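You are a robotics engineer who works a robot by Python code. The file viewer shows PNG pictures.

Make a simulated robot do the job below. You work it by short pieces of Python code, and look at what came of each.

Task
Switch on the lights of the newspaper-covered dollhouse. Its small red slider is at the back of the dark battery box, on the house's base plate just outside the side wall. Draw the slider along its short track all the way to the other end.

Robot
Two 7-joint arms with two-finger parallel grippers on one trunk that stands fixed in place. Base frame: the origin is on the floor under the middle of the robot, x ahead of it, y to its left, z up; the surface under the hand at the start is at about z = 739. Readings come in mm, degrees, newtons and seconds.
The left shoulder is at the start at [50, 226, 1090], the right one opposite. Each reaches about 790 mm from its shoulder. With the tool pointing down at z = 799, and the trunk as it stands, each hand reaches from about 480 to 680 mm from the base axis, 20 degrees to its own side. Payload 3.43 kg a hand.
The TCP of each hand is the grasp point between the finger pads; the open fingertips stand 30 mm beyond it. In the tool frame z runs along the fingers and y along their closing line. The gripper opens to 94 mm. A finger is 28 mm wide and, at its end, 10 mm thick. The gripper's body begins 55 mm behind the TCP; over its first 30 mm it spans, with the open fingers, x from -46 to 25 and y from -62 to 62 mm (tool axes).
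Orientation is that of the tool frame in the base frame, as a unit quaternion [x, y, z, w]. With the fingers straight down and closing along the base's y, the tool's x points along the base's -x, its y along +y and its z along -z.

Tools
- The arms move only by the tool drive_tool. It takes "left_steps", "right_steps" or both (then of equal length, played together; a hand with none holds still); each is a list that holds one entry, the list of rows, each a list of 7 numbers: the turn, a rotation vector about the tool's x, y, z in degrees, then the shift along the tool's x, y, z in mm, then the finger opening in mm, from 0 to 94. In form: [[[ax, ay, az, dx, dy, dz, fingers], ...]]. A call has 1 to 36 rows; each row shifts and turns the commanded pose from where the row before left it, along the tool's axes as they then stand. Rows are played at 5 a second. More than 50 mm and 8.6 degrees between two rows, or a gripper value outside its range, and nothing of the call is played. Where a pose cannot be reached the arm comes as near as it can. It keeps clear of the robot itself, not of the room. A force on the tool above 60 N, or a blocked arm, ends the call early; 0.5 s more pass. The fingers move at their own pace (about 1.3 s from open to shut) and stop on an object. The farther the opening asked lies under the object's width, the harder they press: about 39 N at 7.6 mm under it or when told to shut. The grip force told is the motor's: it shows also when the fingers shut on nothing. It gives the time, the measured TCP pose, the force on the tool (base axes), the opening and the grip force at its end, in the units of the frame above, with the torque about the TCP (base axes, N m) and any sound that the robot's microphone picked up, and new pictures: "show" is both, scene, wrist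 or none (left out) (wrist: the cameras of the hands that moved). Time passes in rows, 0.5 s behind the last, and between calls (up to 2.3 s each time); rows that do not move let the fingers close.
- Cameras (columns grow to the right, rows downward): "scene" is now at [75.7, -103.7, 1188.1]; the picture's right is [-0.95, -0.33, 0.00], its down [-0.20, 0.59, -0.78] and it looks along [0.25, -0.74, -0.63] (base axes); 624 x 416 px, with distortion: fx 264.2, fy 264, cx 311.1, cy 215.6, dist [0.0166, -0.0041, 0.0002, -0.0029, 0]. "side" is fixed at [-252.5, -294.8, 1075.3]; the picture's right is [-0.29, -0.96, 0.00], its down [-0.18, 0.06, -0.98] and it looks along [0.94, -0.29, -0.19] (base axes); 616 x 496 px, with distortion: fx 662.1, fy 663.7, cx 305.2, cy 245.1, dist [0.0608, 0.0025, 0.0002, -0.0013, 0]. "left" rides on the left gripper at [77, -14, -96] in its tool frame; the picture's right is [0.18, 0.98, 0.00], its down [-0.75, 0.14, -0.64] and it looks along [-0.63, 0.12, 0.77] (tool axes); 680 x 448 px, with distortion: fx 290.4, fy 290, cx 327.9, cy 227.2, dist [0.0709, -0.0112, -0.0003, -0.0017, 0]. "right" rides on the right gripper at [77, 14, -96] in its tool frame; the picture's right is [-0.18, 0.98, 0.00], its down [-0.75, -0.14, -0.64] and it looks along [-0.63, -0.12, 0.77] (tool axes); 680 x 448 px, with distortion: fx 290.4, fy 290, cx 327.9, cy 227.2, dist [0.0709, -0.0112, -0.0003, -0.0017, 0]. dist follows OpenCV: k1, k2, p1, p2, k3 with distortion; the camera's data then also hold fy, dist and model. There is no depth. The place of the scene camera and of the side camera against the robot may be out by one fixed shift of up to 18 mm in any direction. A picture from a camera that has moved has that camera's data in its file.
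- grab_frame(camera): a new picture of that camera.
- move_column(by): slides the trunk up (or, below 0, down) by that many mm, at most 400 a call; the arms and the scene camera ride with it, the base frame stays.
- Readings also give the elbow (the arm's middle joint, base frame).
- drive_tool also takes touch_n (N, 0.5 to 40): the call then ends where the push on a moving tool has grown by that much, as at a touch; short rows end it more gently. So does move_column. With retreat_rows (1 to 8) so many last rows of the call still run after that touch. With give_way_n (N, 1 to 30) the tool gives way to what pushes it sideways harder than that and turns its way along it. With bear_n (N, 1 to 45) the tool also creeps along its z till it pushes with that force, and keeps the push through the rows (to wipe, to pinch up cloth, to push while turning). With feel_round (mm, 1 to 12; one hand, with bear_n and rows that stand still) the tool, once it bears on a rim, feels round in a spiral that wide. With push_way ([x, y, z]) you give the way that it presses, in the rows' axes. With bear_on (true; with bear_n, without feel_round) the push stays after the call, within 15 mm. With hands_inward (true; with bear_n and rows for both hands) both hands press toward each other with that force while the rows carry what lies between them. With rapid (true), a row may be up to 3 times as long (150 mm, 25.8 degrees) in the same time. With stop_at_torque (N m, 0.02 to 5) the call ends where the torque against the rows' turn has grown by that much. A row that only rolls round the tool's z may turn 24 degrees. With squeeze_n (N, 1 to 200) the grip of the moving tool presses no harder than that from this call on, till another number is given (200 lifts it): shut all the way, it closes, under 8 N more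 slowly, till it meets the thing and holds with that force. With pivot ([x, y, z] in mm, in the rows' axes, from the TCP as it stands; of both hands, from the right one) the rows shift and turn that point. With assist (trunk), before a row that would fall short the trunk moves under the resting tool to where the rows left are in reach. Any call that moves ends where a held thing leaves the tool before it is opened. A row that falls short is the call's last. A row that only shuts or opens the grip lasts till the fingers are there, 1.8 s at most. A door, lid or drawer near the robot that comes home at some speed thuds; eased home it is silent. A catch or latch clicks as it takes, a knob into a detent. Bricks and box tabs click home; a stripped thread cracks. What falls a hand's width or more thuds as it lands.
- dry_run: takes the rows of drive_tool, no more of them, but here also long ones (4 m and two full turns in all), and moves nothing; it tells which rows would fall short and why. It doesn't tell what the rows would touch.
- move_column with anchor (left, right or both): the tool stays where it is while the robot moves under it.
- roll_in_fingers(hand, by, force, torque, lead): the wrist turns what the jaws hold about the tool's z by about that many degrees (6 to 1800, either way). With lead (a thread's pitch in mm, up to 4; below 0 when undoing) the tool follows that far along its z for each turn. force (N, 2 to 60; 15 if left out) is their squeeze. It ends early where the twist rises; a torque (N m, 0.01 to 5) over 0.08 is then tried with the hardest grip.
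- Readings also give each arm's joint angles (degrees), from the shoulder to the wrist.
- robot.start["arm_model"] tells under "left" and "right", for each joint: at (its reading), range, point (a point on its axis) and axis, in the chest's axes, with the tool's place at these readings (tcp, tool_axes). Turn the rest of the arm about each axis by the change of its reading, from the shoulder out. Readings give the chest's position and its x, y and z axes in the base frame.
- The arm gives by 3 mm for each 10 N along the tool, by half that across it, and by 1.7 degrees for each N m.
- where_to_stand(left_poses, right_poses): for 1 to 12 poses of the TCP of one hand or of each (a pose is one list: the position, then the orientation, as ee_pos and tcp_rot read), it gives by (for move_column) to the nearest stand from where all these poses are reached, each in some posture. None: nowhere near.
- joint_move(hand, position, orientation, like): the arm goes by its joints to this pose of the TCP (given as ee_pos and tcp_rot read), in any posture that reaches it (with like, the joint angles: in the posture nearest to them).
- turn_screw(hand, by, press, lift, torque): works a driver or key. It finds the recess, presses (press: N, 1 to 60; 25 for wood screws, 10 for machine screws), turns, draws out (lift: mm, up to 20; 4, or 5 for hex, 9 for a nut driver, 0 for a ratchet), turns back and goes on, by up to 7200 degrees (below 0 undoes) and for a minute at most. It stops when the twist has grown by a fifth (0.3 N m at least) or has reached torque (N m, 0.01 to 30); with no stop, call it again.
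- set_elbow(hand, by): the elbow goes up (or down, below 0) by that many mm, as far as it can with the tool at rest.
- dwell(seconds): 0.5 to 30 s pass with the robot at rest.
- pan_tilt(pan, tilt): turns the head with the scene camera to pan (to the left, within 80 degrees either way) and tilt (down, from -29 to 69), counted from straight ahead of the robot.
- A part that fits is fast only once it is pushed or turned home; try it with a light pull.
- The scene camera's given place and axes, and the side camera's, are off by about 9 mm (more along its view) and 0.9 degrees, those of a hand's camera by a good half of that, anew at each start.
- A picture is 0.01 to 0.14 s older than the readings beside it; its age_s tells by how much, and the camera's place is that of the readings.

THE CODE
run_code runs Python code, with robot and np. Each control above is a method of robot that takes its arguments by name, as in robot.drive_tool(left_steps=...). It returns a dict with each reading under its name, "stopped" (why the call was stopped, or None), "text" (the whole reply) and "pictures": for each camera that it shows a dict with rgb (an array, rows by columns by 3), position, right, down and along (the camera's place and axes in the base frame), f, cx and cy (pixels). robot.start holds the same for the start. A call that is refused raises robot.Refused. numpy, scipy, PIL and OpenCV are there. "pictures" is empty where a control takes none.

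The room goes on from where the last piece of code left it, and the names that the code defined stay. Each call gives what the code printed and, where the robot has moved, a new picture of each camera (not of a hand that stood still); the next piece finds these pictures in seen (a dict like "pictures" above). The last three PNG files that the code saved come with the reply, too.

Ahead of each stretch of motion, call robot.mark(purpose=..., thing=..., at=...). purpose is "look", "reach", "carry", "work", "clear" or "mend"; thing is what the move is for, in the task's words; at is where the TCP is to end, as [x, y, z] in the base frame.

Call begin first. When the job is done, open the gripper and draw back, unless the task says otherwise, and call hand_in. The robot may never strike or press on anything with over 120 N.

Request:
begin()

```text
The code runs in /workdir/runs/start0.
t: 0.0
left_ee_pos: [401.7, -81.5, 1028.7]
left_tcp_rot: [0.0, 1.0, 0.0, 0.0]
left_force: [-0.5, 0.0, 0.6]
left_ft_torque: [0.0, 0.03, 0.02]
left_opening: 94.2
left_finger_force: 0.0
left_joint angles: [94.8, -2.6, -71.2, 80.0, 91.6, -109.2, 83.8]
left_elbow: [350.8, 194.0, 1119.9]
right_ee_pos: [370.3, -395.3, 1026.0]
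right_tcp_rot: [0.001, 1.0, -0.001, 0.0]
right_force: [-0.2, 0.5, 0.1]
right_ft_torque: [-0.03, 0.01, 0.01]
right_opening: 94.1
right_finger_force: 0.0
right_joint angles: [-12.2, 113.7, 20.7, 107.8, -65.8, 89.5, -155.4]
right_elbow: [93.2, -502.8, 1209.6]
trunk travel left (down, up): [-117.0, 150.0]
chest position: [-0.6, 0.4, 1089.6]
chest axes: [[1.0, 0.0, 0.0], [0.0, 1.0, 0.0], [0.0, 0.0, 1.0]]
head pan, tilt: [-71.0, 38.9]
at 0 s; pictures: scene, right, left, side
```

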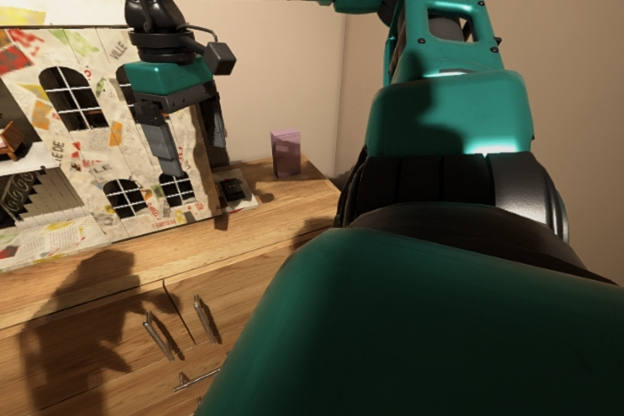

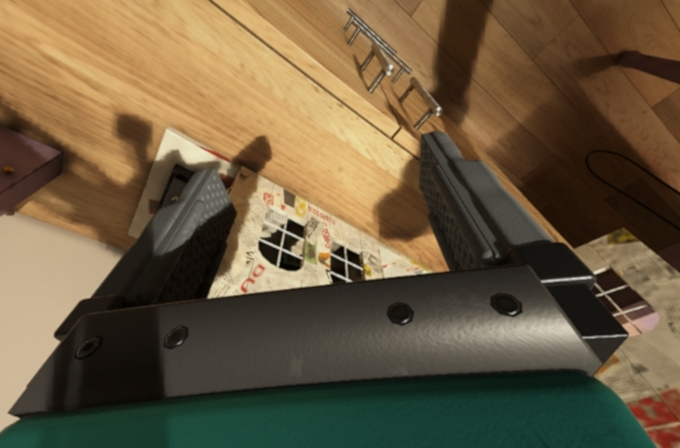

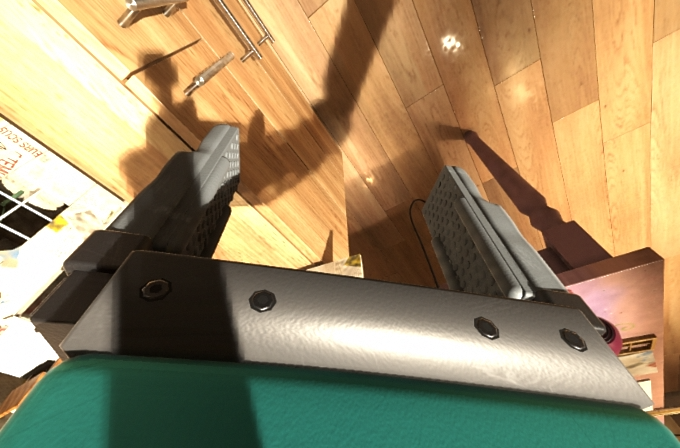

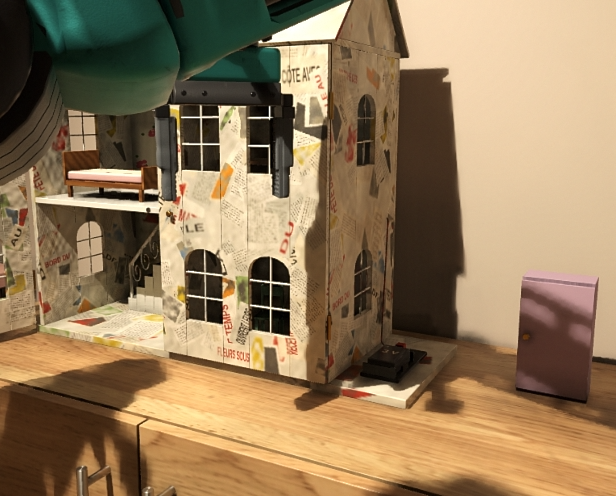

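```python
from PIL import Image
import cv2
S=robot.start
print(S.keys())
P=S['pictures']
for k,v in P.items():
    print(k,{a:(b if a!='rgb' else b.shape) for a,b in v.items()})
def crop(p,box,sc,name,gain=1.0):
    im=Image.fromarray(p['rgb']).crop(box)
    im=im.resize((int(im.width*sc),int(im.height*sc)),Image.BICUBIC)
    if gain!=1.0:
        a=np.array(im).astype(float)/255
        im=Image.fromarray((255*a**gain).astype(np.uint8))
    im.save(name)
crop(P['side'],(320,310,470,420),7,'a.png',0.7)
crop(P['scene'],(200,155,280,225),10,'b.png',0.7)
crop(P['right'],(120,110,280,260),6,'c.png',0.7)
print(S['arm_model'])
```

```text
dict_keys(['stopped', 'text', 't', 'left_ee_pos', 'left_tcp_rot', 'left_force', 'left_ft_torque', 'left_opening', 'left_finger_force', 'left_joint angles', 'left_elbow', 'right_ee_pos', 'right_tcp_rot', 'right_force', 'right_ft_torque', 'right_opening', 'right_finger_force', 'right_joint angles', 'right_elbow', 'trunk travel left (down, up)', 'chest position', 'chest axes', 'head pan, tilt', 'pictures', 'arm_model'])
scene {'position': array([  75.7, -103.7, 1188.1]), 'right': array([-0.9453, -0.3261,  0.    ]), 'down': array([-0.205 ,  0.5942, -0.7778]), 'along': array([ 0.2536, -0.7353, -0.6285]), 'f': 264.2, 'cx': 311.1, 'cy': 215.6, 'fy': 264.0, 'dist': array([ 0.0166, -0.0041,  0.0002, -0.0029,  0.    ]), 'model': 'radial', 'age_s': 0.029, 'rgb': (416, 624, 3)}
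right {'position': array([ 294.4, -380.6, 1123.6]), 'right': array([ 0.1853,  0.9826, -0.0013]), 'down': array([ 0.7526, -0.141 ,  0.6433]), 'along': array([ 0.632 , -0.1202, -0.7656]), 'f': 290.4, 'cx': 327.9, 'cy': 227.2, 'fy': 290.0, 'dist': array([ 0.0709, -0.0112, -0.0003, -0.0017,  0.    ]), 'model': 'radial', 'age_s': 0.033, 'rgb': (448, 680, 3)}
left {'position': array([ 325.8,  -96.8, 1125.2]), 'right': array([-0.1851,  0.9827,  0.0022]), 'down': array([0.7533, 0.1404, 0.6425]), 'along': array([ 0.6311,  0.1206, -0.7662]), 'f': 290.4, 'cx': 327.9, 'cy': 227.2, 'fy': 290.0, 'dist': array([ 0.0709, -0.0112, -0.0003, -0.0017,  0.    ]), 'model': 'radial', 'age_s': 0.046, 'rgb': (448, 680, 3)}
side {'position': array([-252.5, -294.8, 1075.3]), 'right': array([-0.2939, -0.9558,  0.    ]), 'down': array([-0.18  ,  0.0553, -0.9821]), 'along': array([ 0.9387, -0.2886, -0.1883]), 'f': 662.1, 'cx': 305.2, 'cy': 245.1, 'fy': 663.7, 'dist': array([ 0.0608,  0.0025,  0.0002, -0.0013,  0.    ]), 'model': 'radial', 'age_s': 0.078, 'rgb': (496, 616, 3)}
{'left': {'at': [94.77, -2.63, -71.18, 79.97, 91.59, -109.16, 83.78], 'range': [[-66.0, 170.0], [-23.0, 147.0], [-147.0, 147.0], [2.0, 144.0], [-164.0, 164.0], [-115.0, 115.0], [-172.0, 172.0]], 'point': [[50.0, 161.2, 0.0], [50.0, 225.6, 0.0], [140.7, 221.4, 7.6], [351.0, 192.8, 31.6], [380.7, 106.8, 62.9], [401.5, -80.9, 128.4], [401.5, -80.9, 73.4]], 'axis': [[0.0, -1.0, 0.0], [-0.0832, 0.0, 0.9965], [-0.9955, 0.0459, -0.0831], [0.064, -0.3223, -0.9445], [-0.1043, 0.9391, -0.3275], [-0.9939, -0.1105, -0.0002], [-0.0001, -0.0008, 1.0]], 'slides': [False, False, False, False, False, False, False], 'tcp': [401.6, -80.8, -61.6], 'tool_axes': [[-1.0, -0.0021, -0.0001], [-0.0021, 1.0, 0.0008], [0.0001, 0.0008, -1.0]]}, 'right': {'at':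 [-12.22, 113.7, 20.65, 107.8, -65.82, 89.51, -155.4], 'range': [[-66.0, 170.0], [-23.0, 147.0], [-147.0, 147.0], [2.0, 144.0], [-164.0, 164.0], [-115.0, 115.0], [-172.0, 172.0]], 'point': [[50.0, -161.2, 0.0], [50.0, -225.6, 0.0], [57.8, -309.1, 35.8], [95.5, -501.0, 121.7], [188.7, -478.5, 129.1], [370.6, -395.5, 127.5], [370.6, -395.5, 72.5]], 'axis': [[0.0, -1.0, 0.0], [-0.9773, 0.0, 0.2116], [0.0851, -0.9156, 0.3929], [-0.1634, 0.3761, 0.912], [0.9098, 0.4149, -0.0081], [-0.415, 0.9098, -0.0004], [0.0005, -0.0002, -1.0]], 'slides': [False, False, False, False, False, False, False], 'tcp': [370.7, -395.6, -62.5], 'tool_axes': [[-1.0, 0.0014, -0.0005], [0.0014, 1.0, -0.0002], [0.0005, -0.0002, -1.0]]}}
at 0 s; pictures: a.png, b.png, c.png
```

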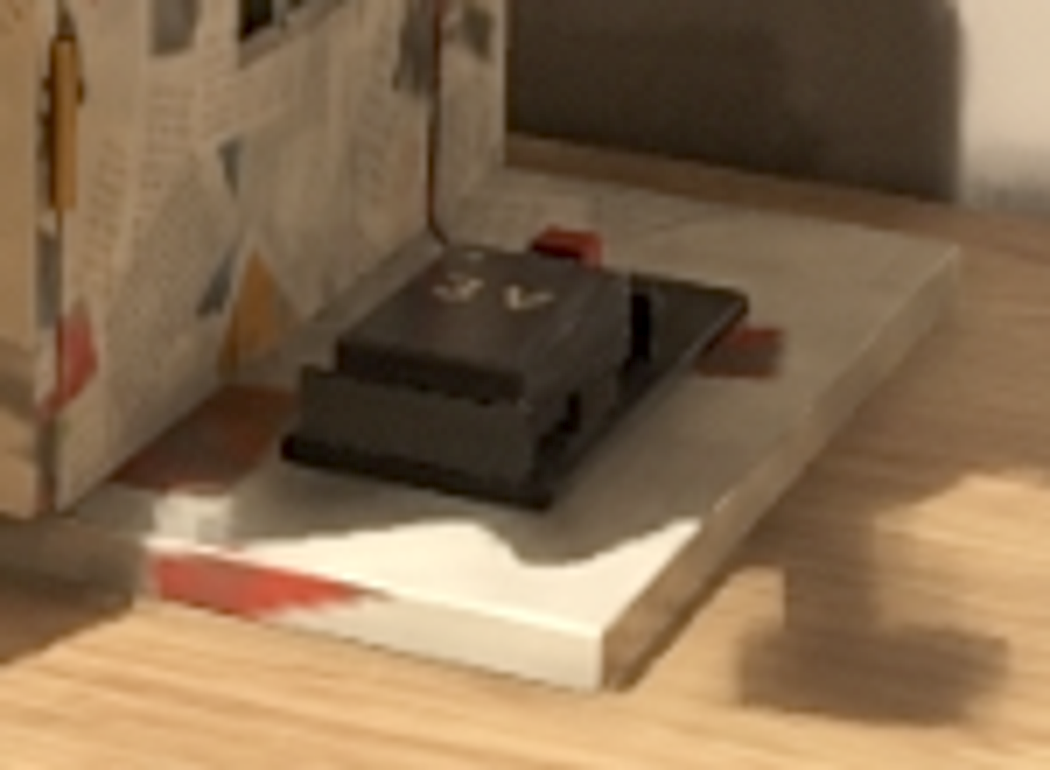

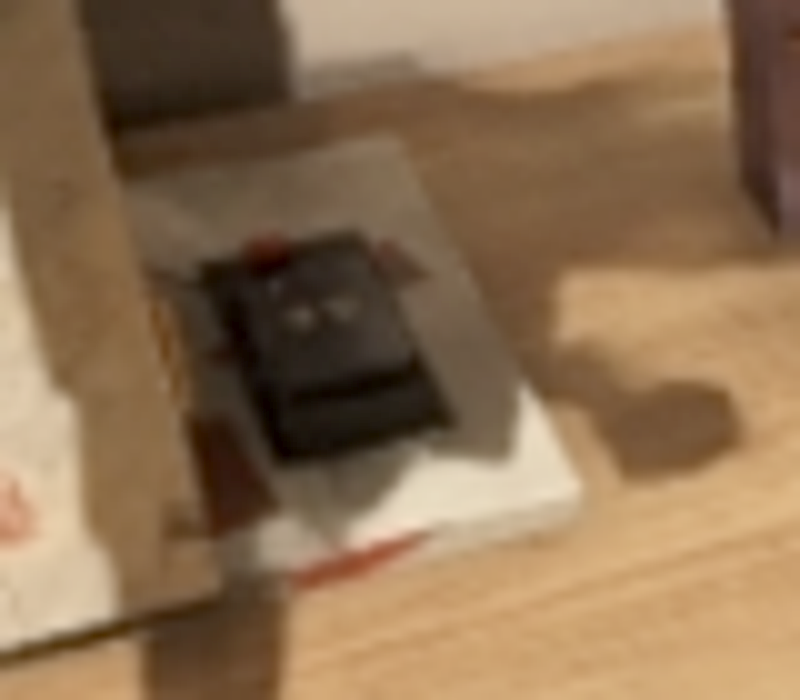

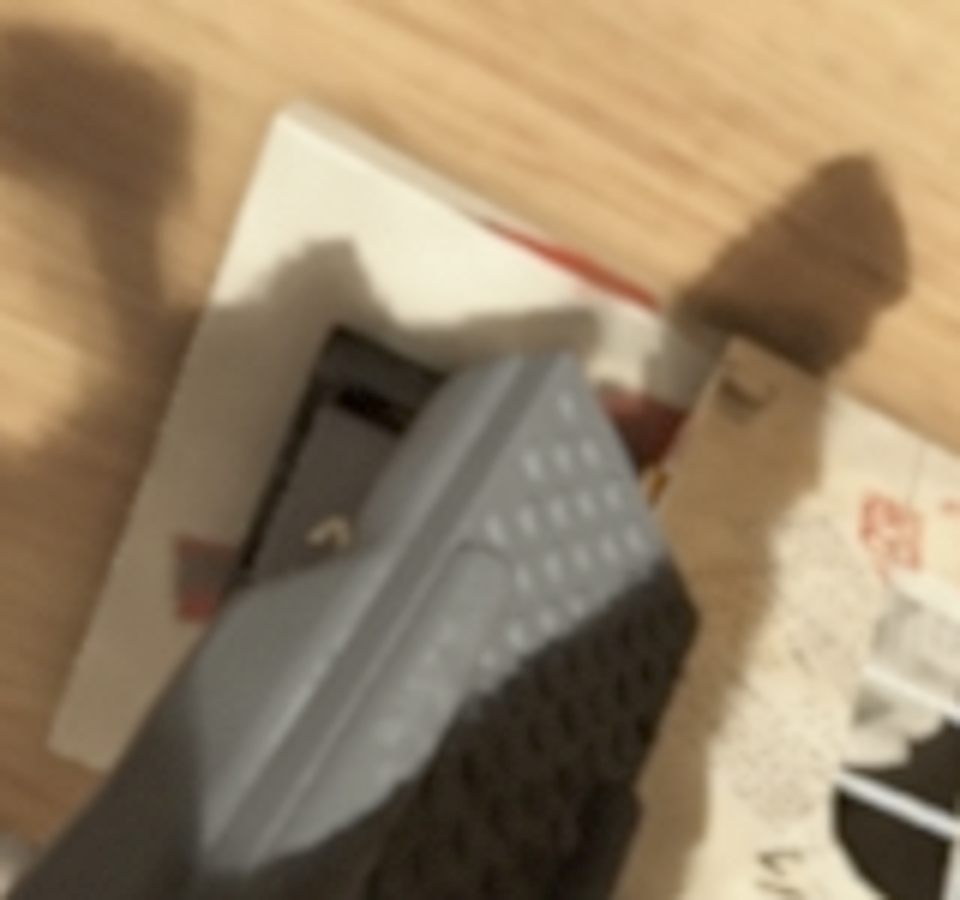

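```python
np.set_printoptions(precision=1,suppress=True)
def ray(p,u,v):
    K=np.array([[p['f'],0,p['cx']],[0,p['fy'],p['cy']],[0,0,1]])
    x,y=cv2.undistortPoints(np.array([[[u,v]]],float),K,np.array(p['dist']))[0,0]
    d=x*np.array(p['right'])+y*np.array(p['down'])+np.array(p['along'])
    return np.array(p['position'],float),d/np.linalg.norm(d)
def tri(*obs):
    A=np.zeros((3,3));b=np.zeros(3);rs=[ray(*o) for o in obs]
    for o,d in rs:
        M=np.eye(3)-np.outer(d,d);A+=M;b+=M@o
    X=np.linalg.solve(A,b)
    return X,[round(float(np.linalg.norm(np.cross(X-o,d))),1) for o,d in rs]
def onz(p,u,v,z):
    o,d=ray(p,u,v);return o+d*(z-o[2])/d[2]
def proj(p,X):
    X=np.atleast_2d(X)-p['position']
    C=np.stack([X@p['right'],X@p['down'],X@p['along']],1)
    K=np.array([[p['f'],0,p['cx']],[0,p['fy'],p['cy']],[0,0,1]])
    return cv2.projectPoints(C,np.zeros(3),np.zeros(3),K,np.array(p['dist']))[0][:,0]
sd=lambda u,v:(P['side'],320+u/7-.5,310+v/7-.5)
sc=lambda u,v:(P['scene'],200+u/10-.5,155+v/10-.5)
rt=lambda u,v:(P['right'],120+u/6-.5,110+v/6-.5)
print('FR',tri(sd(603,633),sc(580,490),rt(283,115)))
print('BR',tri(sd(958,245),sc(393,137),rt(52,745)))
print('slider',tri(sd(567,238),sc(265,245)))
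print('box FR',tri(sd(550,500),sc(453,422),rt(335,328)))
print('box FL',tri(sd(282,450),sc(280,462)))
print('box BR',tri(sd(748,295),sc(360,232)))
print('house corner',tri(sd(45,517),sc(220,592),rt(735,340)))
for z in (739,750):
  print(z)
  for n,o in dict(FRs=sd(603,633),FRc=sc(580,490),FRr=rt(283,115),BRs=sd(958,245),BRc=sc(393,137),BRr=rt(52,745),hcs=sd(45,517),hcr=rt(735,340),hbs=sd(503,170)).items(): print(n,onz(*o,z))
crop(P['side'],(0,0,616,496),2,'a.png')
crop(P['scene'],(0,0,400,300),3,'b.png')
```

```text
FR (array([ 404.2, -613.5,  754. ]), [4.7, 3.7, 4.4])
BR (array([ 556.3, -768.2,  754.4]), [2.8, 3.4, 4.0])
slider (array([ 547.4, -678.7,  768.3]), [0.4, 0.4])
box FR (array([ 450.4, -626.1,  757.6]), [4.0, 3.7, 4.0])
box FL (array([ 492.6, -596.8,  755. ]), [0.1, 0.1])
box BR (array([ 538.7, -713.9,  755.4]), [0.9, 0.9])
house corner (array([ 468. , -538.2,  758.2]), [4.4, 3.3, 3.9])
739
FRs [ 436.  -634.2  739. ]
FRc [ 419.8 -631.3  739. ]
FRr [ 406. -618.  739.]
BRs [ 596.3 -794.8  739. ]
BRc [ 578.6 -794.7  739. ]
BRr [ 563.3 -779.   739. ]
hcs [ 512.2 -558.   739. ]
hcr [ 474.5 -542.4  739. ]
hbs [ 670.7 -721.8  739. ]
750
FRs [ 413.5 -623.1  750. ]
FRc [ 411.4 -618.3  750. ]
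FRr [ 402.8 -611.3  750. ]
BRs [ 568.5 -778.5  750. ]
BRc [ 566.2 -777.8  750. ]
BRr [ 555.6 -767.6  750. ]
hcs [ 487.2 -549.4  750. ]
hcr [ 469.3 -537.8  750. ]
hbs [ 640.5 -707.9  750. ]
at 0 s; pictures: a.png, b.png
```

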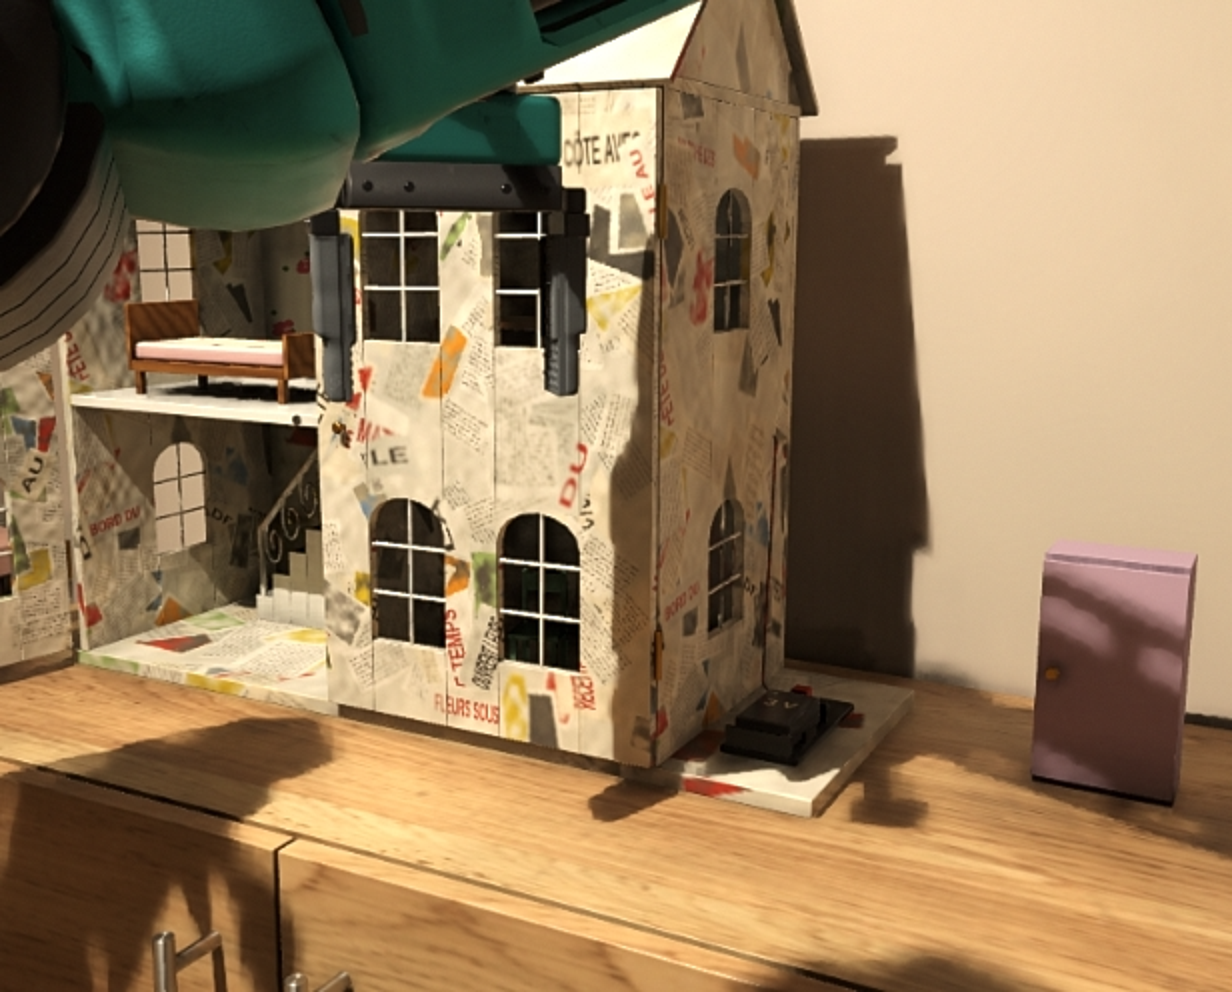

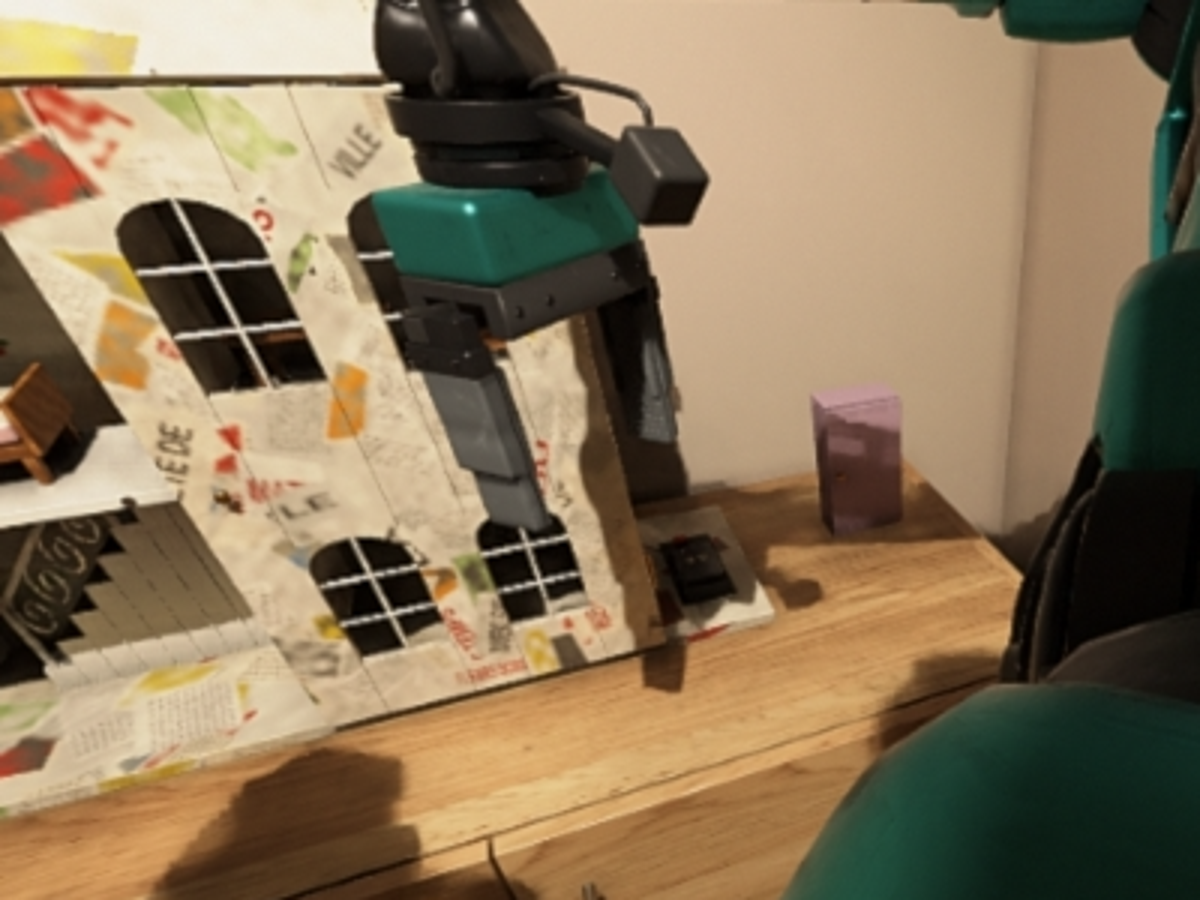

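```python
from scipy.spatial.transform import Rotation as R, Slerp
FR=np.array([404.2,-613.5,0]); bv=np.array([152.1,-154.7,0]);bv/=np.linalg.norm(bv); up=np.array([0,0,1.]); ov=np.cross(bv,up)
print(bv.tolist(),ov.tolist())
H=lambda X:np.array([(X-FR)@ov,(X-FR)@bv,X[2]])
W=lambda o,b,z:FR+o*ov+b*bv+z*up
s2=lambda u,v:(P['side'],u/2-.5,v/2-.5); c3=lambda u,v:(P['scene'],u/3-.5,v/3-.5)
for n,ob in dict(cabFLbot=(s2(1032,782),c3(833,535)),cabFRbot=(s2(1173,806),c3(901,520)),cabFLtop=(s2(1046,552),c3(825,405))).items():
    X,e=tri(*ob);print(n,H(X),e)
def onplane(p,u,v,n,x0):
    o,d=ray(p,u,v);return o+d*((x0-o)@n)/(d@n)
for n,px in dict(eaveF=(670,80),wallTopF=(660,90),eaveB=(818,114),wallTopB=(800,117),wallBotB=(784,668),wire=(764,685),wiretop=(777,432)).items():
    print(n,H(onplane(*s2(*px),ov,W(-98,0,0))))
# finger outline in the tool frame
R0=R.from_quat(S['right_tcp_rot']);p0=np.array(S['right_ee_pos'])
for px in [(572,352),(697,615),(530,352)]:
    X=onplane(*rt(*px),R0.apply([0,1,0]),p0+R0.apply([0,-47,0]));print(px,R0.inv().apply(X-p0))
def ori(tilt,yaw=0):
    t=np.radians(tilt);Rz=R.from_euler('z',yaw,degrees=True)
    z=bv*np.sin(t)-up*np.cos(t);x=-bv*np.cos(t)-up*np.sin(t)
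    return Rz*R.from_matrix(np.stack([x,np.cross(z,x),z],1))
def rows_from(p,Rc,poses,f=94):
    rows=[]
    for q,Rq in poses:
        rows.append([*map(float,(Rc.inv()*Rq).as_rotvec(degrees=True)),*map(float,Rc.inv().apply(q-p)),f]);p,Rc=q,Rq
    return rows
def bez(c,t):
    c=[np.array(x,float) for x in c]
    while len(c)>1:c=[a*(1-t)+b*t for a,b in zip(c,c[1:])]
    return c[0]
print(H(p0))
N=16
sl=Slerp([0,1],R.concatenate([R0,ori(27,3)]))
ease=lambda t:0.5*t+0.5*(3*t*t-2*t**3)
poses1=[(W(*bez([H(p0),(-15,-175,1012),(12,-90,970),(0,95,890)],ease(i/N))),sl(ease(i/N))) for i in range(1,N+1)]
rows1=rows_from(p0,R0,poses1)
print(np.array(rows1))
for tl in (30,35,40):
    ps=poses1+[(W(-18,128,790),ori(tl,3))]
    print(tl,robot.dry_run(right_steps=[rows_from(p0,R0,ps)])['text'])
crop(P['right'],(0,0,680,448),2,'a.png',0.7)
```

```text
[0.7010891757230163, -0.7130736060772559, 0.0] [-0.7130736060772559, -0.7010891757230163, 0.0]
cabFLbot [101.3 137.  736.8] [0.3, 0.3]
cabFRbot [182.1 134.9 738.4] [1.1, 1.1]
cabFLtop [103.  127.9 887.3] [0.2, 0.2]
eaveF [ -98.    16.3 1161.2]
wallTopF [ -98.     3.7 1154.7]
eaveB [ -98.   261.1 1161.2]
wallTopB [ -98.   224.6 1156.5]
wallBotB [-98.  222.  754.4]
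wire [-98.  181.7 753.2]
wiretop [-98.  196.1 938.1]
(572, 352) [ 21.9 -47.   20.2]
(697, 615) [ -2.4 -47.   19.3]
(530, 352) [ 24.9 -47.   14.7]
[-128.8 -179.4 1026. ]
[[  0.4  -0.9   1.5   8.1  -9.2   1.7  94. ]
 [  0.5  -1.2   2.    8.7 -11.9   2.4  94. ]
 [  0.6  -1.4   2.3   7.9 -14.3   3.3  94. ]
 [  0.6  -1.6   2.6   5.8 -16.3   4.5  94. ]
 [  0.7  -1.8   2.9   2.7 -17.7   6.1  94. ]
 [  0.7  -1.9   3.1  -1.3 -18.5   8.   94. ]
 [  0.8  -2.    3.2  -5.7 -18.4  10.3  94. ]
 [  0.8  -2.    3.2 -10.1 -17.6  12.8  94. ]
 [  0.8  -2.    3.2 -14.2 -16.   15.5  94. ]
 [  0.8  -2.    3.2 -17.5 -13.9  18.   94. ]
 [  0.7  -1.9   3.1 -20.  -11.3  20.2  94. ]
 [  0.7  -1.8   2.9 -21.2  -8.6  21.7  94. ]
 [  0.6  -1.6   2.6 -21.3  -5.9  22.4  94. ]
 [  0.6  -1.4   2.3 -20.1  -3.5  21.8  94. ]
 [  0.5  -1.2   2.  -17.7  -1.6  19.9  94. ]
 [  0.4  -0.9   1.5 -14.2  -0.4  16.6  94. ]]
30 every row is in reach
35 every row is in reach
40 every row is in reach
at 0 s; pictures: scene, side, a.png
```

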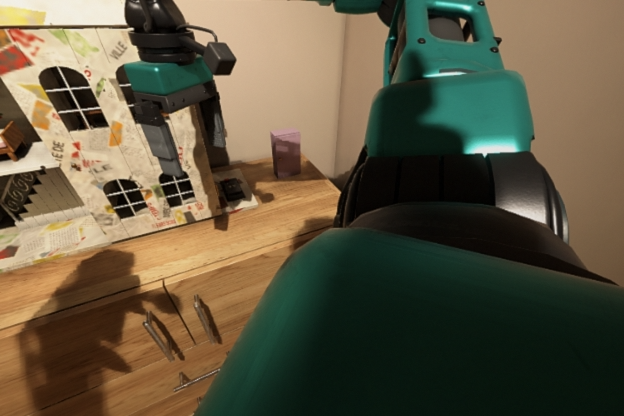

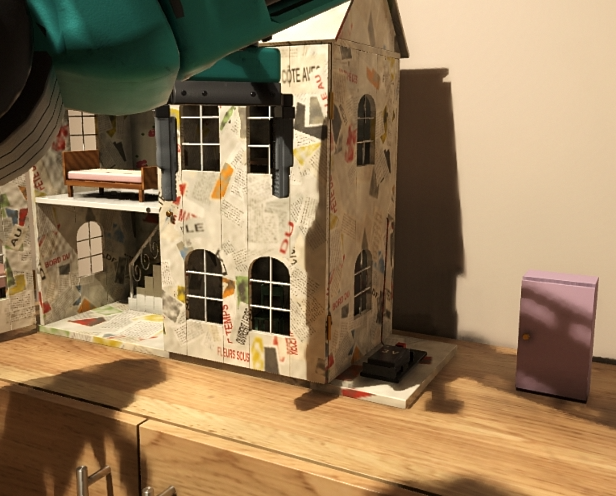

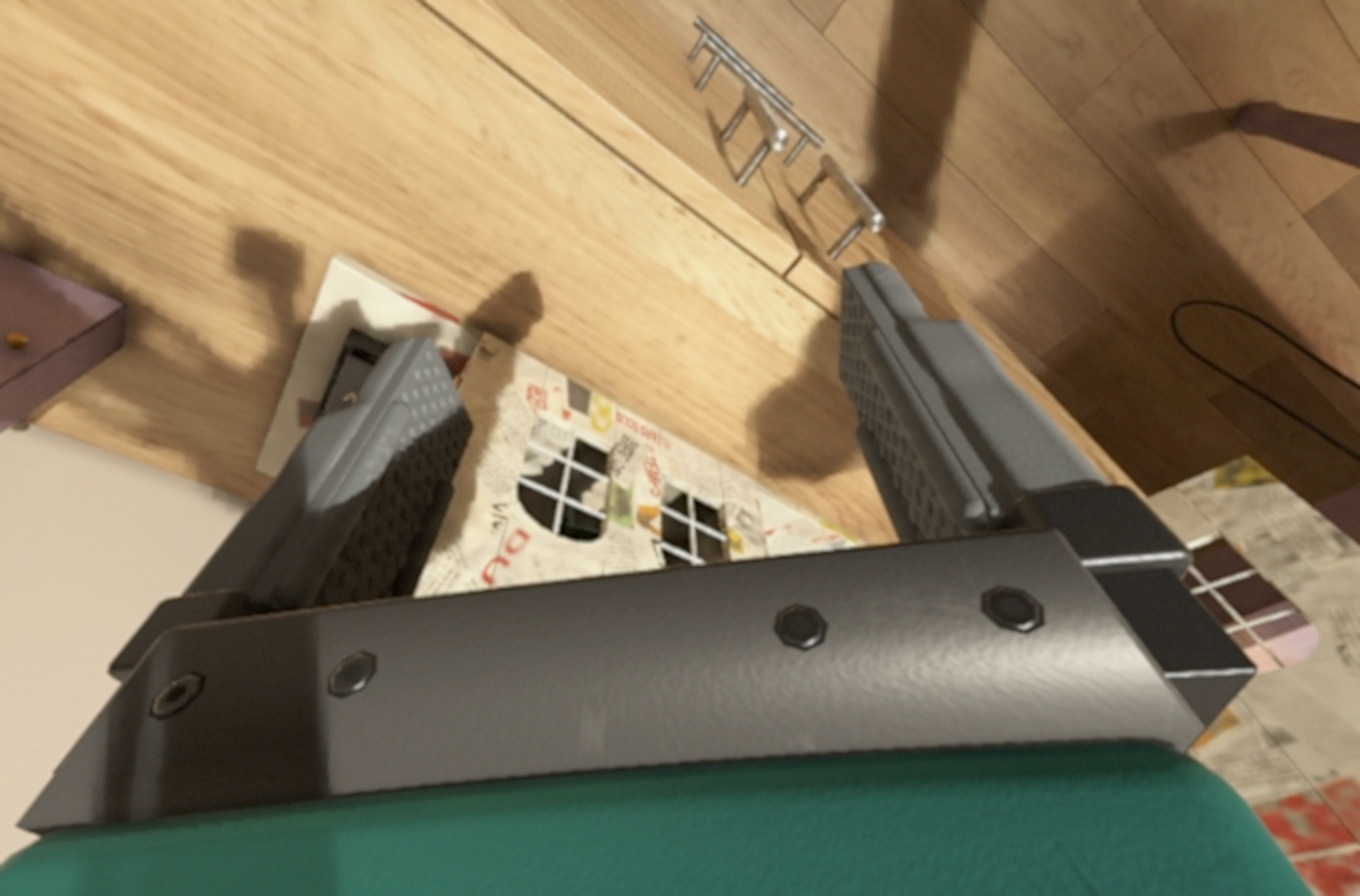

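```python
poses1=[(W(*bez([H(p0),(-15,-175,1012),(12,-90,970),(-3,98,880)],ease(i/N))),sl(ease(i/N))) for i in range(1,N+1)]
rows1=rows_from(p0,R0,poses1)
robot.mark(purpose="reach",thing="small red slider",at=poses1[-1][0].tolist())
r=robot.drive_tool(right_steps=[rows1])
print(r['text']); cp,cR=poses1[-1]; print(cp,cR.as_quat().tolist())
```

```text
t: 3.7
left_ee_pos: [401.6, -81.4, 1028.7]
left_tcp_rot: [0.0, 1.0, 0.0, 0.0]
left_force: [0.3, -0.6, -0.4]
left_ft_torque: [-0.03, 0.0, 0.0]
left_opening: 94.2
left_finger_force: 0.3
left_joint angles: [94.6, -2.6, -71.1, 80.0, 91.4, -109.2, 83.8]
left_elbow: [350.8, 194.0, 1119.9]
right_ee_pos: [474.8, -682.3, 881.0]
right_tcp_rot: [0.352, 0.906, -0.086, 0.217]
right_force: [-0.3, -0.1, -0.3]
right_ft_torque: [0.02, 0.03, -0.01]
right_opening: 94.1
right_finger_force: 0.1
right_joint angles: [-54.8, 112.5, 22.4, 59.1, -72.9, 44.3, -152.1]
right_elbow: [161.5, -505.2, 1144.5]
right joints allow a turn about the tool's z of: [360.0, -20.0]
trunk travel left (down, up): [-117.0, 150.0]
chest position: [-0.7, 0.4, 1090.0]
chest axes: [[1.0, 0.0001, 0.0001], [-0.0001, 1.0, 0.0], [-0.0001, 0.0, 1.0]]
head pan, tilt: [-71.0, 38.9]
[ 475.  -681.3  880. ] [0.35230953168388446, 0.9063008639402624, -0.08458203517876378, 0.21758358676801526]
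at 4 s; pictures: scene, right, side
```

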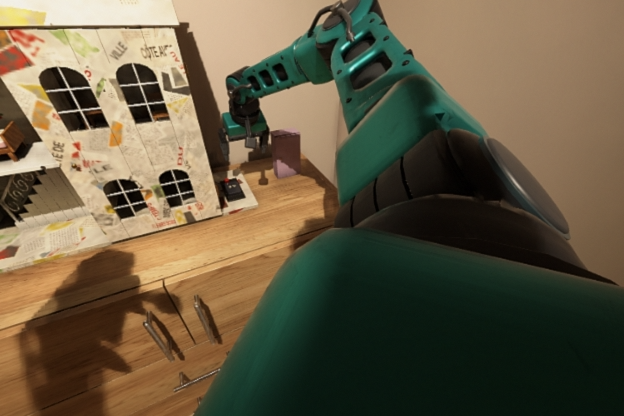

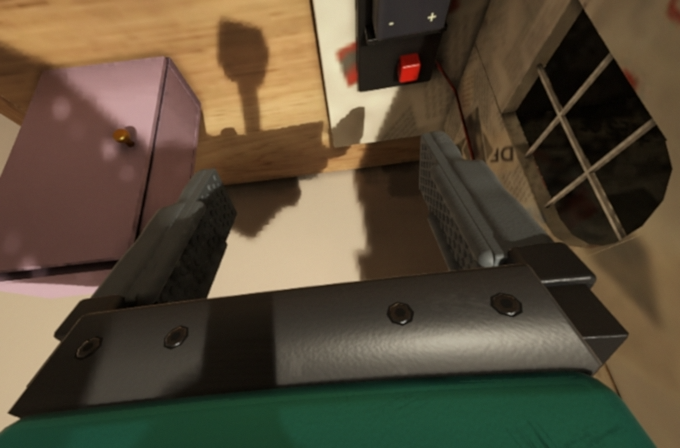

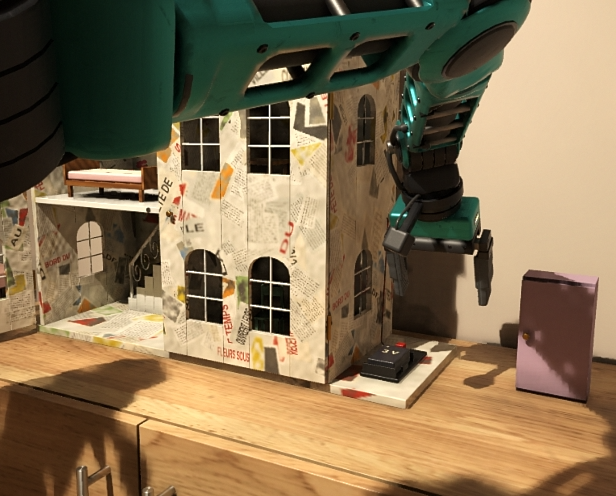

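```python
def avg(cam,n=6):
    fs=[robot.grab_frame(camera=cam) for _ in range(n)]
    ps=[f['pictures'][cam] for f in fs]
    p=dict(ps[-1]);p['rgb']=np.mean([q['rgb'] for q in ps],0).round().astype(np.uint8);return p
P1={c:avg(c) for c in ('right','side','scene')};r1=r
crop(P1['right'],(320,0,480,160),6,'a.png',0.45)
crop(P1['side'],(350,270,500,420),7,'b.png',0.55)
crop(P1['scene'],(205,125,295,215),10,'c.png',0.6)
print({k:v for k,v in P1['right'].items() if k!='rgb'})
```

```text
{'position': array([ 402.8, -594.1,  932.4]), 'right': array([0.8, 0.6, 0.1]), 'down': array([ 0.2, -0.4,  0.9]), 'along': array([ 0.6, -0.7, -0.4]), 'f': 290.4, 'cx': 327.9, 'cy': 227.2, 'fy': 290.0, 'dist': array([ 0.1, -0. , -0. , -0. ,  0. ]), 'model': 'radial', 'age_s': 0.023}
at 4 s; pictures: a.png, b.png, c.png
```

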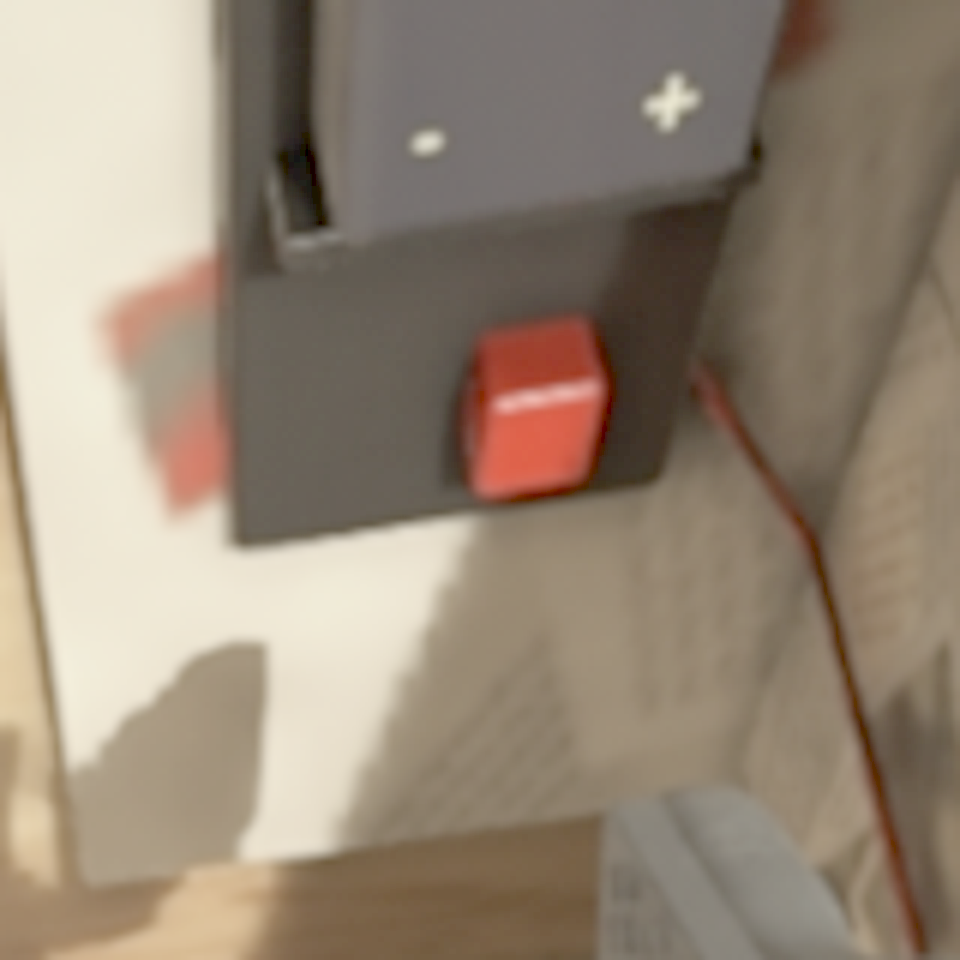

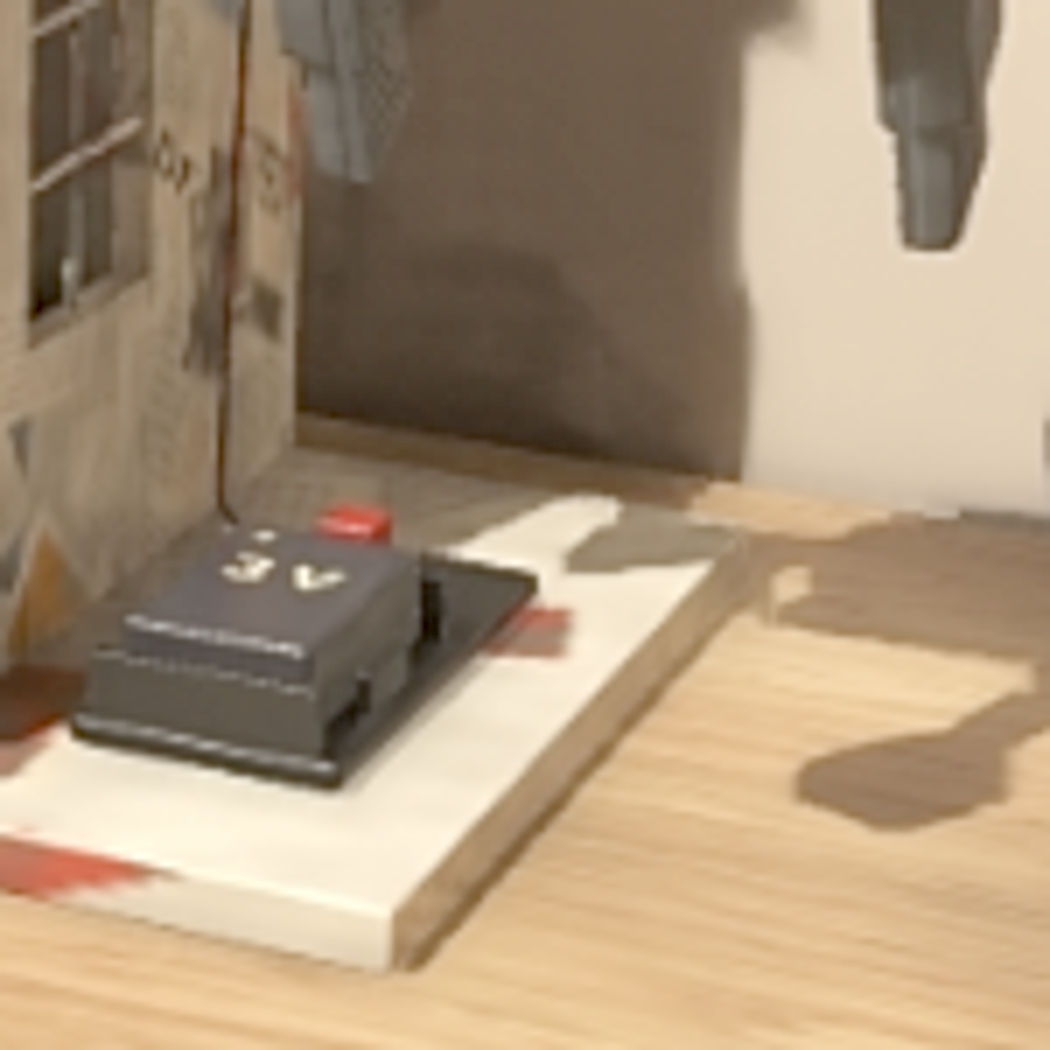

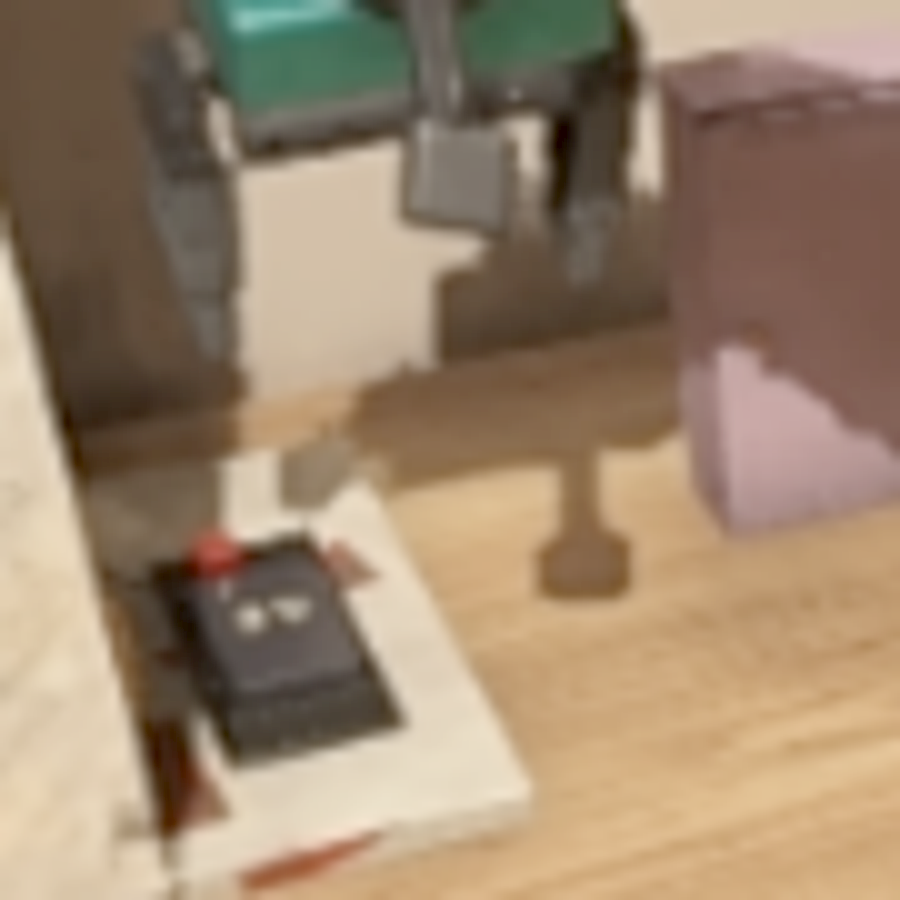

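```python
from scipy.optimize import least_squares
TP={0:(p0,R0),1:(np.array(r1['right_ee_pos']),R.from_quat(r1['right_tcp_rot']))}
PP={0:P,1:P1}
mk=lambda k,c,x0,y0,s:(lambda u,v:(k,c,x0+u/s-.5,y0+v/s-.5))
s0=mk(0,'side',320,310,7);c0=mk(0,'scene',200,155,10);h0=mk(0,'right',120,110,6)
s1=mk(1,'side',350,270,7);c1=mk(1,'scene',205,125,10);h1=mk(1,'right',320,0,6)
S0=mk(0,'side',0,0,2);C0=mk(0,'scene',0,0,3);H0=mk(0,'right',0,0,2);H1=mk(1,'right',0,0,1)
F={'FR':[s1(392,912),c1(530,795),h0(283,115)],
'BR':[s0(958,245),c0(393,137),h0(52,745),h1(88,883)],
'bBR':[s1(537,577),c1(305,533),h1(236,546)],
'bBL':[c1(152,568),h1(660,480)],
'bFR':[s1(338,770),c1(402,718),h0(335,328)],
'plus':[s1(264,536),h1(671,102),c1(226,588)],
'slTop':[s1(355,515),h1(540,442),c1(215,547)],
'slFront':[s1(342,524),h1(546,395)],
'wire':[s1(225,512),h1(815,545)],
'knob':[S0(1052,674),H0(16,340),H1(120,135)],
'cabFL':[S0(1032,782),C0(833,535),H0(124,306),H1(165,57)],
'hc':[s0(45,517),c0(220,592),h0(735,340)],
'T_in':[s1(350,181),H0(866,263),S0(338,400),C0(540,530)],
'T_out':[s1(932,249),H0(418,338),c1(587,282),S0(562,394),C0(668,440)]}
def camfix(k,c,d):
    p=dict(PP[k][c]);dp,dr=d[:3],d[3:]
    if c=='right': dp=TP[k][1].apply(dp);dr=TP[k][1].apply(dr)
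    Rr=R.from_rotvec(dr,degrees=True)
    p['position']=p['position']+dp
    for a in('right','down','along'):p[a]=Rr.apply(p[a])
    return p
ci={'side':0,'scene':1,'right':2}
def BA(F):
    names=list(F)
    x0=[np.zeros(18)]
    for n in names:
        x0.append(np.array([14,52 if 'in' in n else -52,30.]) if n.startswith('T_') else tri(*[(PP[k][c],u,v) for k,c,u,v in F[n]])[0])
    x0=np.concatenate(x0)
    def res(x):
        d=x[:18].reshape(3,6);out=[(d/np.array([[6]*3+[.6]*3,[6]*3+[.6]*3,[3]*3+[.35]*3])).ravel()]
        cams={(k,c):camfix(k,c,d[ci[c]]) for k in PP for c in ci if c in PP[k]}
        for i,n in enumerate(names):
            X=x[18+3*i:21+3*i]
            if n.startswith('T_'): out.append((X-x0[18+3*i:21+3*i])/2.5)
            for k,c,u,v in F[n]:
                Y=TP[k][0]+TP[k][1].apply(X) if n.startswith('T_') else X
                out.append((proj(cams[k,c],Y)[0]-[u,v])/(3 if n.startswith('T_') and c=='right' else 0.8))
        return np.concatenate(out)
    s=least_squares(res,x0,loss='soft_l1',diff_step=None)
    d=s.x[:18].reshape(3,6);print(d,'cost',s.cost)
    X={n:s.x[18+3*i:21+3*i] for i,n in enumerate(names)}
    for n in names:print(n,X[n] if n.startswith('T_') else H(X[n]))
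    return d,X
d,X=BA(F)
pc=camfix(1,'right',d[2])
zt=X['slTop'][2];zb=X['bBR'][2]
for n,px,z in [('top FO',(487,400),zt),('top FI',(606,382),zt),('top BO',(475,500),zt),('top BI',(588,487),zt),('bot FO',(478,330),zb),('bot FI',(588,314),zb),('batt BO',(350,240),X['plus'][2]),('batt BI',(745,175),X['plus'][2]),('edge',(218,0),zb),('plate edge',(0,370),X['BR'][2]),('wallbase',(745,780),X['BR'][2]),('wallbase2',(950,200),X['BR'][2])]:
    print(n,H(onz(pc,*h1(*px)[2:],z)))
```

```text
[[  2.4   0.8 -10.8  -0.3  -0.4   0.7]
 [  0.8   4.7   1.2   0.1   0.3   0.2]
 [ -4.   -0.2   1.3  -0.2  -0.2  -0.5]] cost 11.409492556562995
FR [ -7.3  -0.9 752.5]
BR [ -9.8 211.6 755.9]
bBR [-32.9 149.1 759.8]
bBL [-82.  147.5 761.6]
bFR [-31.6  38.4 758.8]
plus [-67.3  93.5 778.9]
slTop [-63.5 129.9 772.8]
slFront [-63.4 124.7 772.5]
wire [-106.7  167.2  755.3]
knob [101.9 106.4 815.8]
cabFL [ 92.9 116.6 744.2]
hc [-105.2   -9.6  755.9]
T_in [14.4 51.3 29. ]
T_out [ 14.  -52.9  29.2]
top FO [-57.1 123.9 772.8]
top FI [-69.1 124.1 772.8]
top BO [-57.4 135.9 772.8]
top BI [-69.7 136.6 772.8]
bot FO [-58.6 126.3 759.8]
bot FI [-70.2 126.6 759.8]
batt BO [-40.8 100.5 778.9]
batt BI [-75.4 100.9 778.9]
edge [-31.2  91.1 759.8]
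plate edge [ -7.4 125.1 755.9]
wallbase [-109.3  209.5  755.9]
wallbase2 [-107.   124.1  755.9]
at 4 s; pictures: none, as the robot has not moved
```

```python
def path(ctrl,Rt,n):
    s=Slerp([0,1],R.concatenate([cR,Rt]))
    return [(W(*bez([H(cp)]+ctrl,ease(i/n))),s(ease(i/n))) for i in range(1,n+1)]
ps=path([(-22,114,856),(-27,121,822)],ori(30,2),7)
print(robot.dry_run(right_steps=[rows_from(cp,cR,ps+[(W(-28,130,792),ori(30,2)),(W(0,130,792),ori(30,2))])])['text'])
robot.mark(purpose="reach",thing="small red slider",at=ps[-1][0].tolist())
r=robot.drive_tool(right_steps=[rows_from(cp,cR,ps)]);cp,cR=ps[-1]
print(r['text'],H(np.array(r['right_ee_pos'])))
P2={c:avg(c) for c in ('right','side','scene')};r2=r
PP[2]=P2;TP[2]=(np.array(r['right_ee_pos']),R.from_quat(r['right_tcp_rot']))
crop(P2['right'],(300,20,500,220),5,'a.png',0.45)
crop(P2['side'],(350,270,500,420),7,'b.png',0.55)
crop(P2['scene'],(205,125,295,215),10,'c.png',0.6)
```

```text
right hand would fall short: row 6, 7, 8 (row 6: joint 1 at its end (1 is at the shoulder); short by 7.0 mm and 0.0 degrees; another posture of the arm reaches the last pose; with assist the robot looks for a place from which the rows are in reach)
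t: 5.4
left_ee_pos: [401.6, -81.6, 1028.5]
left_tcp_rot: [0.0, 1.0, 0.001, 0.0]
left_force: [-1.2, 0.9, -1.2]
left_ft_torque: [0.02, 0.02, -0.01]
left_opening: 94.2
left_finger_force: 0.1
left_joint angles: [94.7, -2.7, -71.1, 80.0, 91.4, -109.3, 83.8]
left_elbow: [350.8, 194.0, 1119.9]
right_ee_pos: [505.9, -681.6, 836.2]
right_tcp_rot: [0.358, 0.899, -0.092, 0.236]
right_force: [-0.2, 0.4, 0.3]
right_ft_torque: [0.02, -0.03, 0.01]
right_opening: 94.1
right_finger_force: 0.1
right_joint angles: [-66.6, 128.0, 3.0, 50.7, -34.4, 28.4, -164.1]
right_elbow: [230.4, -467.1, 1147.2]
right hand out of reach, approached as far as the arm can: row 6 (row 6: joint 1 at its end (1 is at the shoulder); short by 6.0 mm and 0.0 degrees)
right joints allow a turn about the tool's z of: [340.0, -10.0]
trunk travel left (down, up): [-117.0, 150.0]
chest position: [-0.6, 0.4, 1089.5]
chest axes: [[1.0, 0.0, 0.0], [0.0, 1.0, 0.0], [0.0, 0.0, 1.0]]
head pan, tilt: [-71.0, 38.9] [-24.8 119.9 836.2]
at 5 s; pictures: scene, right, side, a.png, b.png, c.png
```

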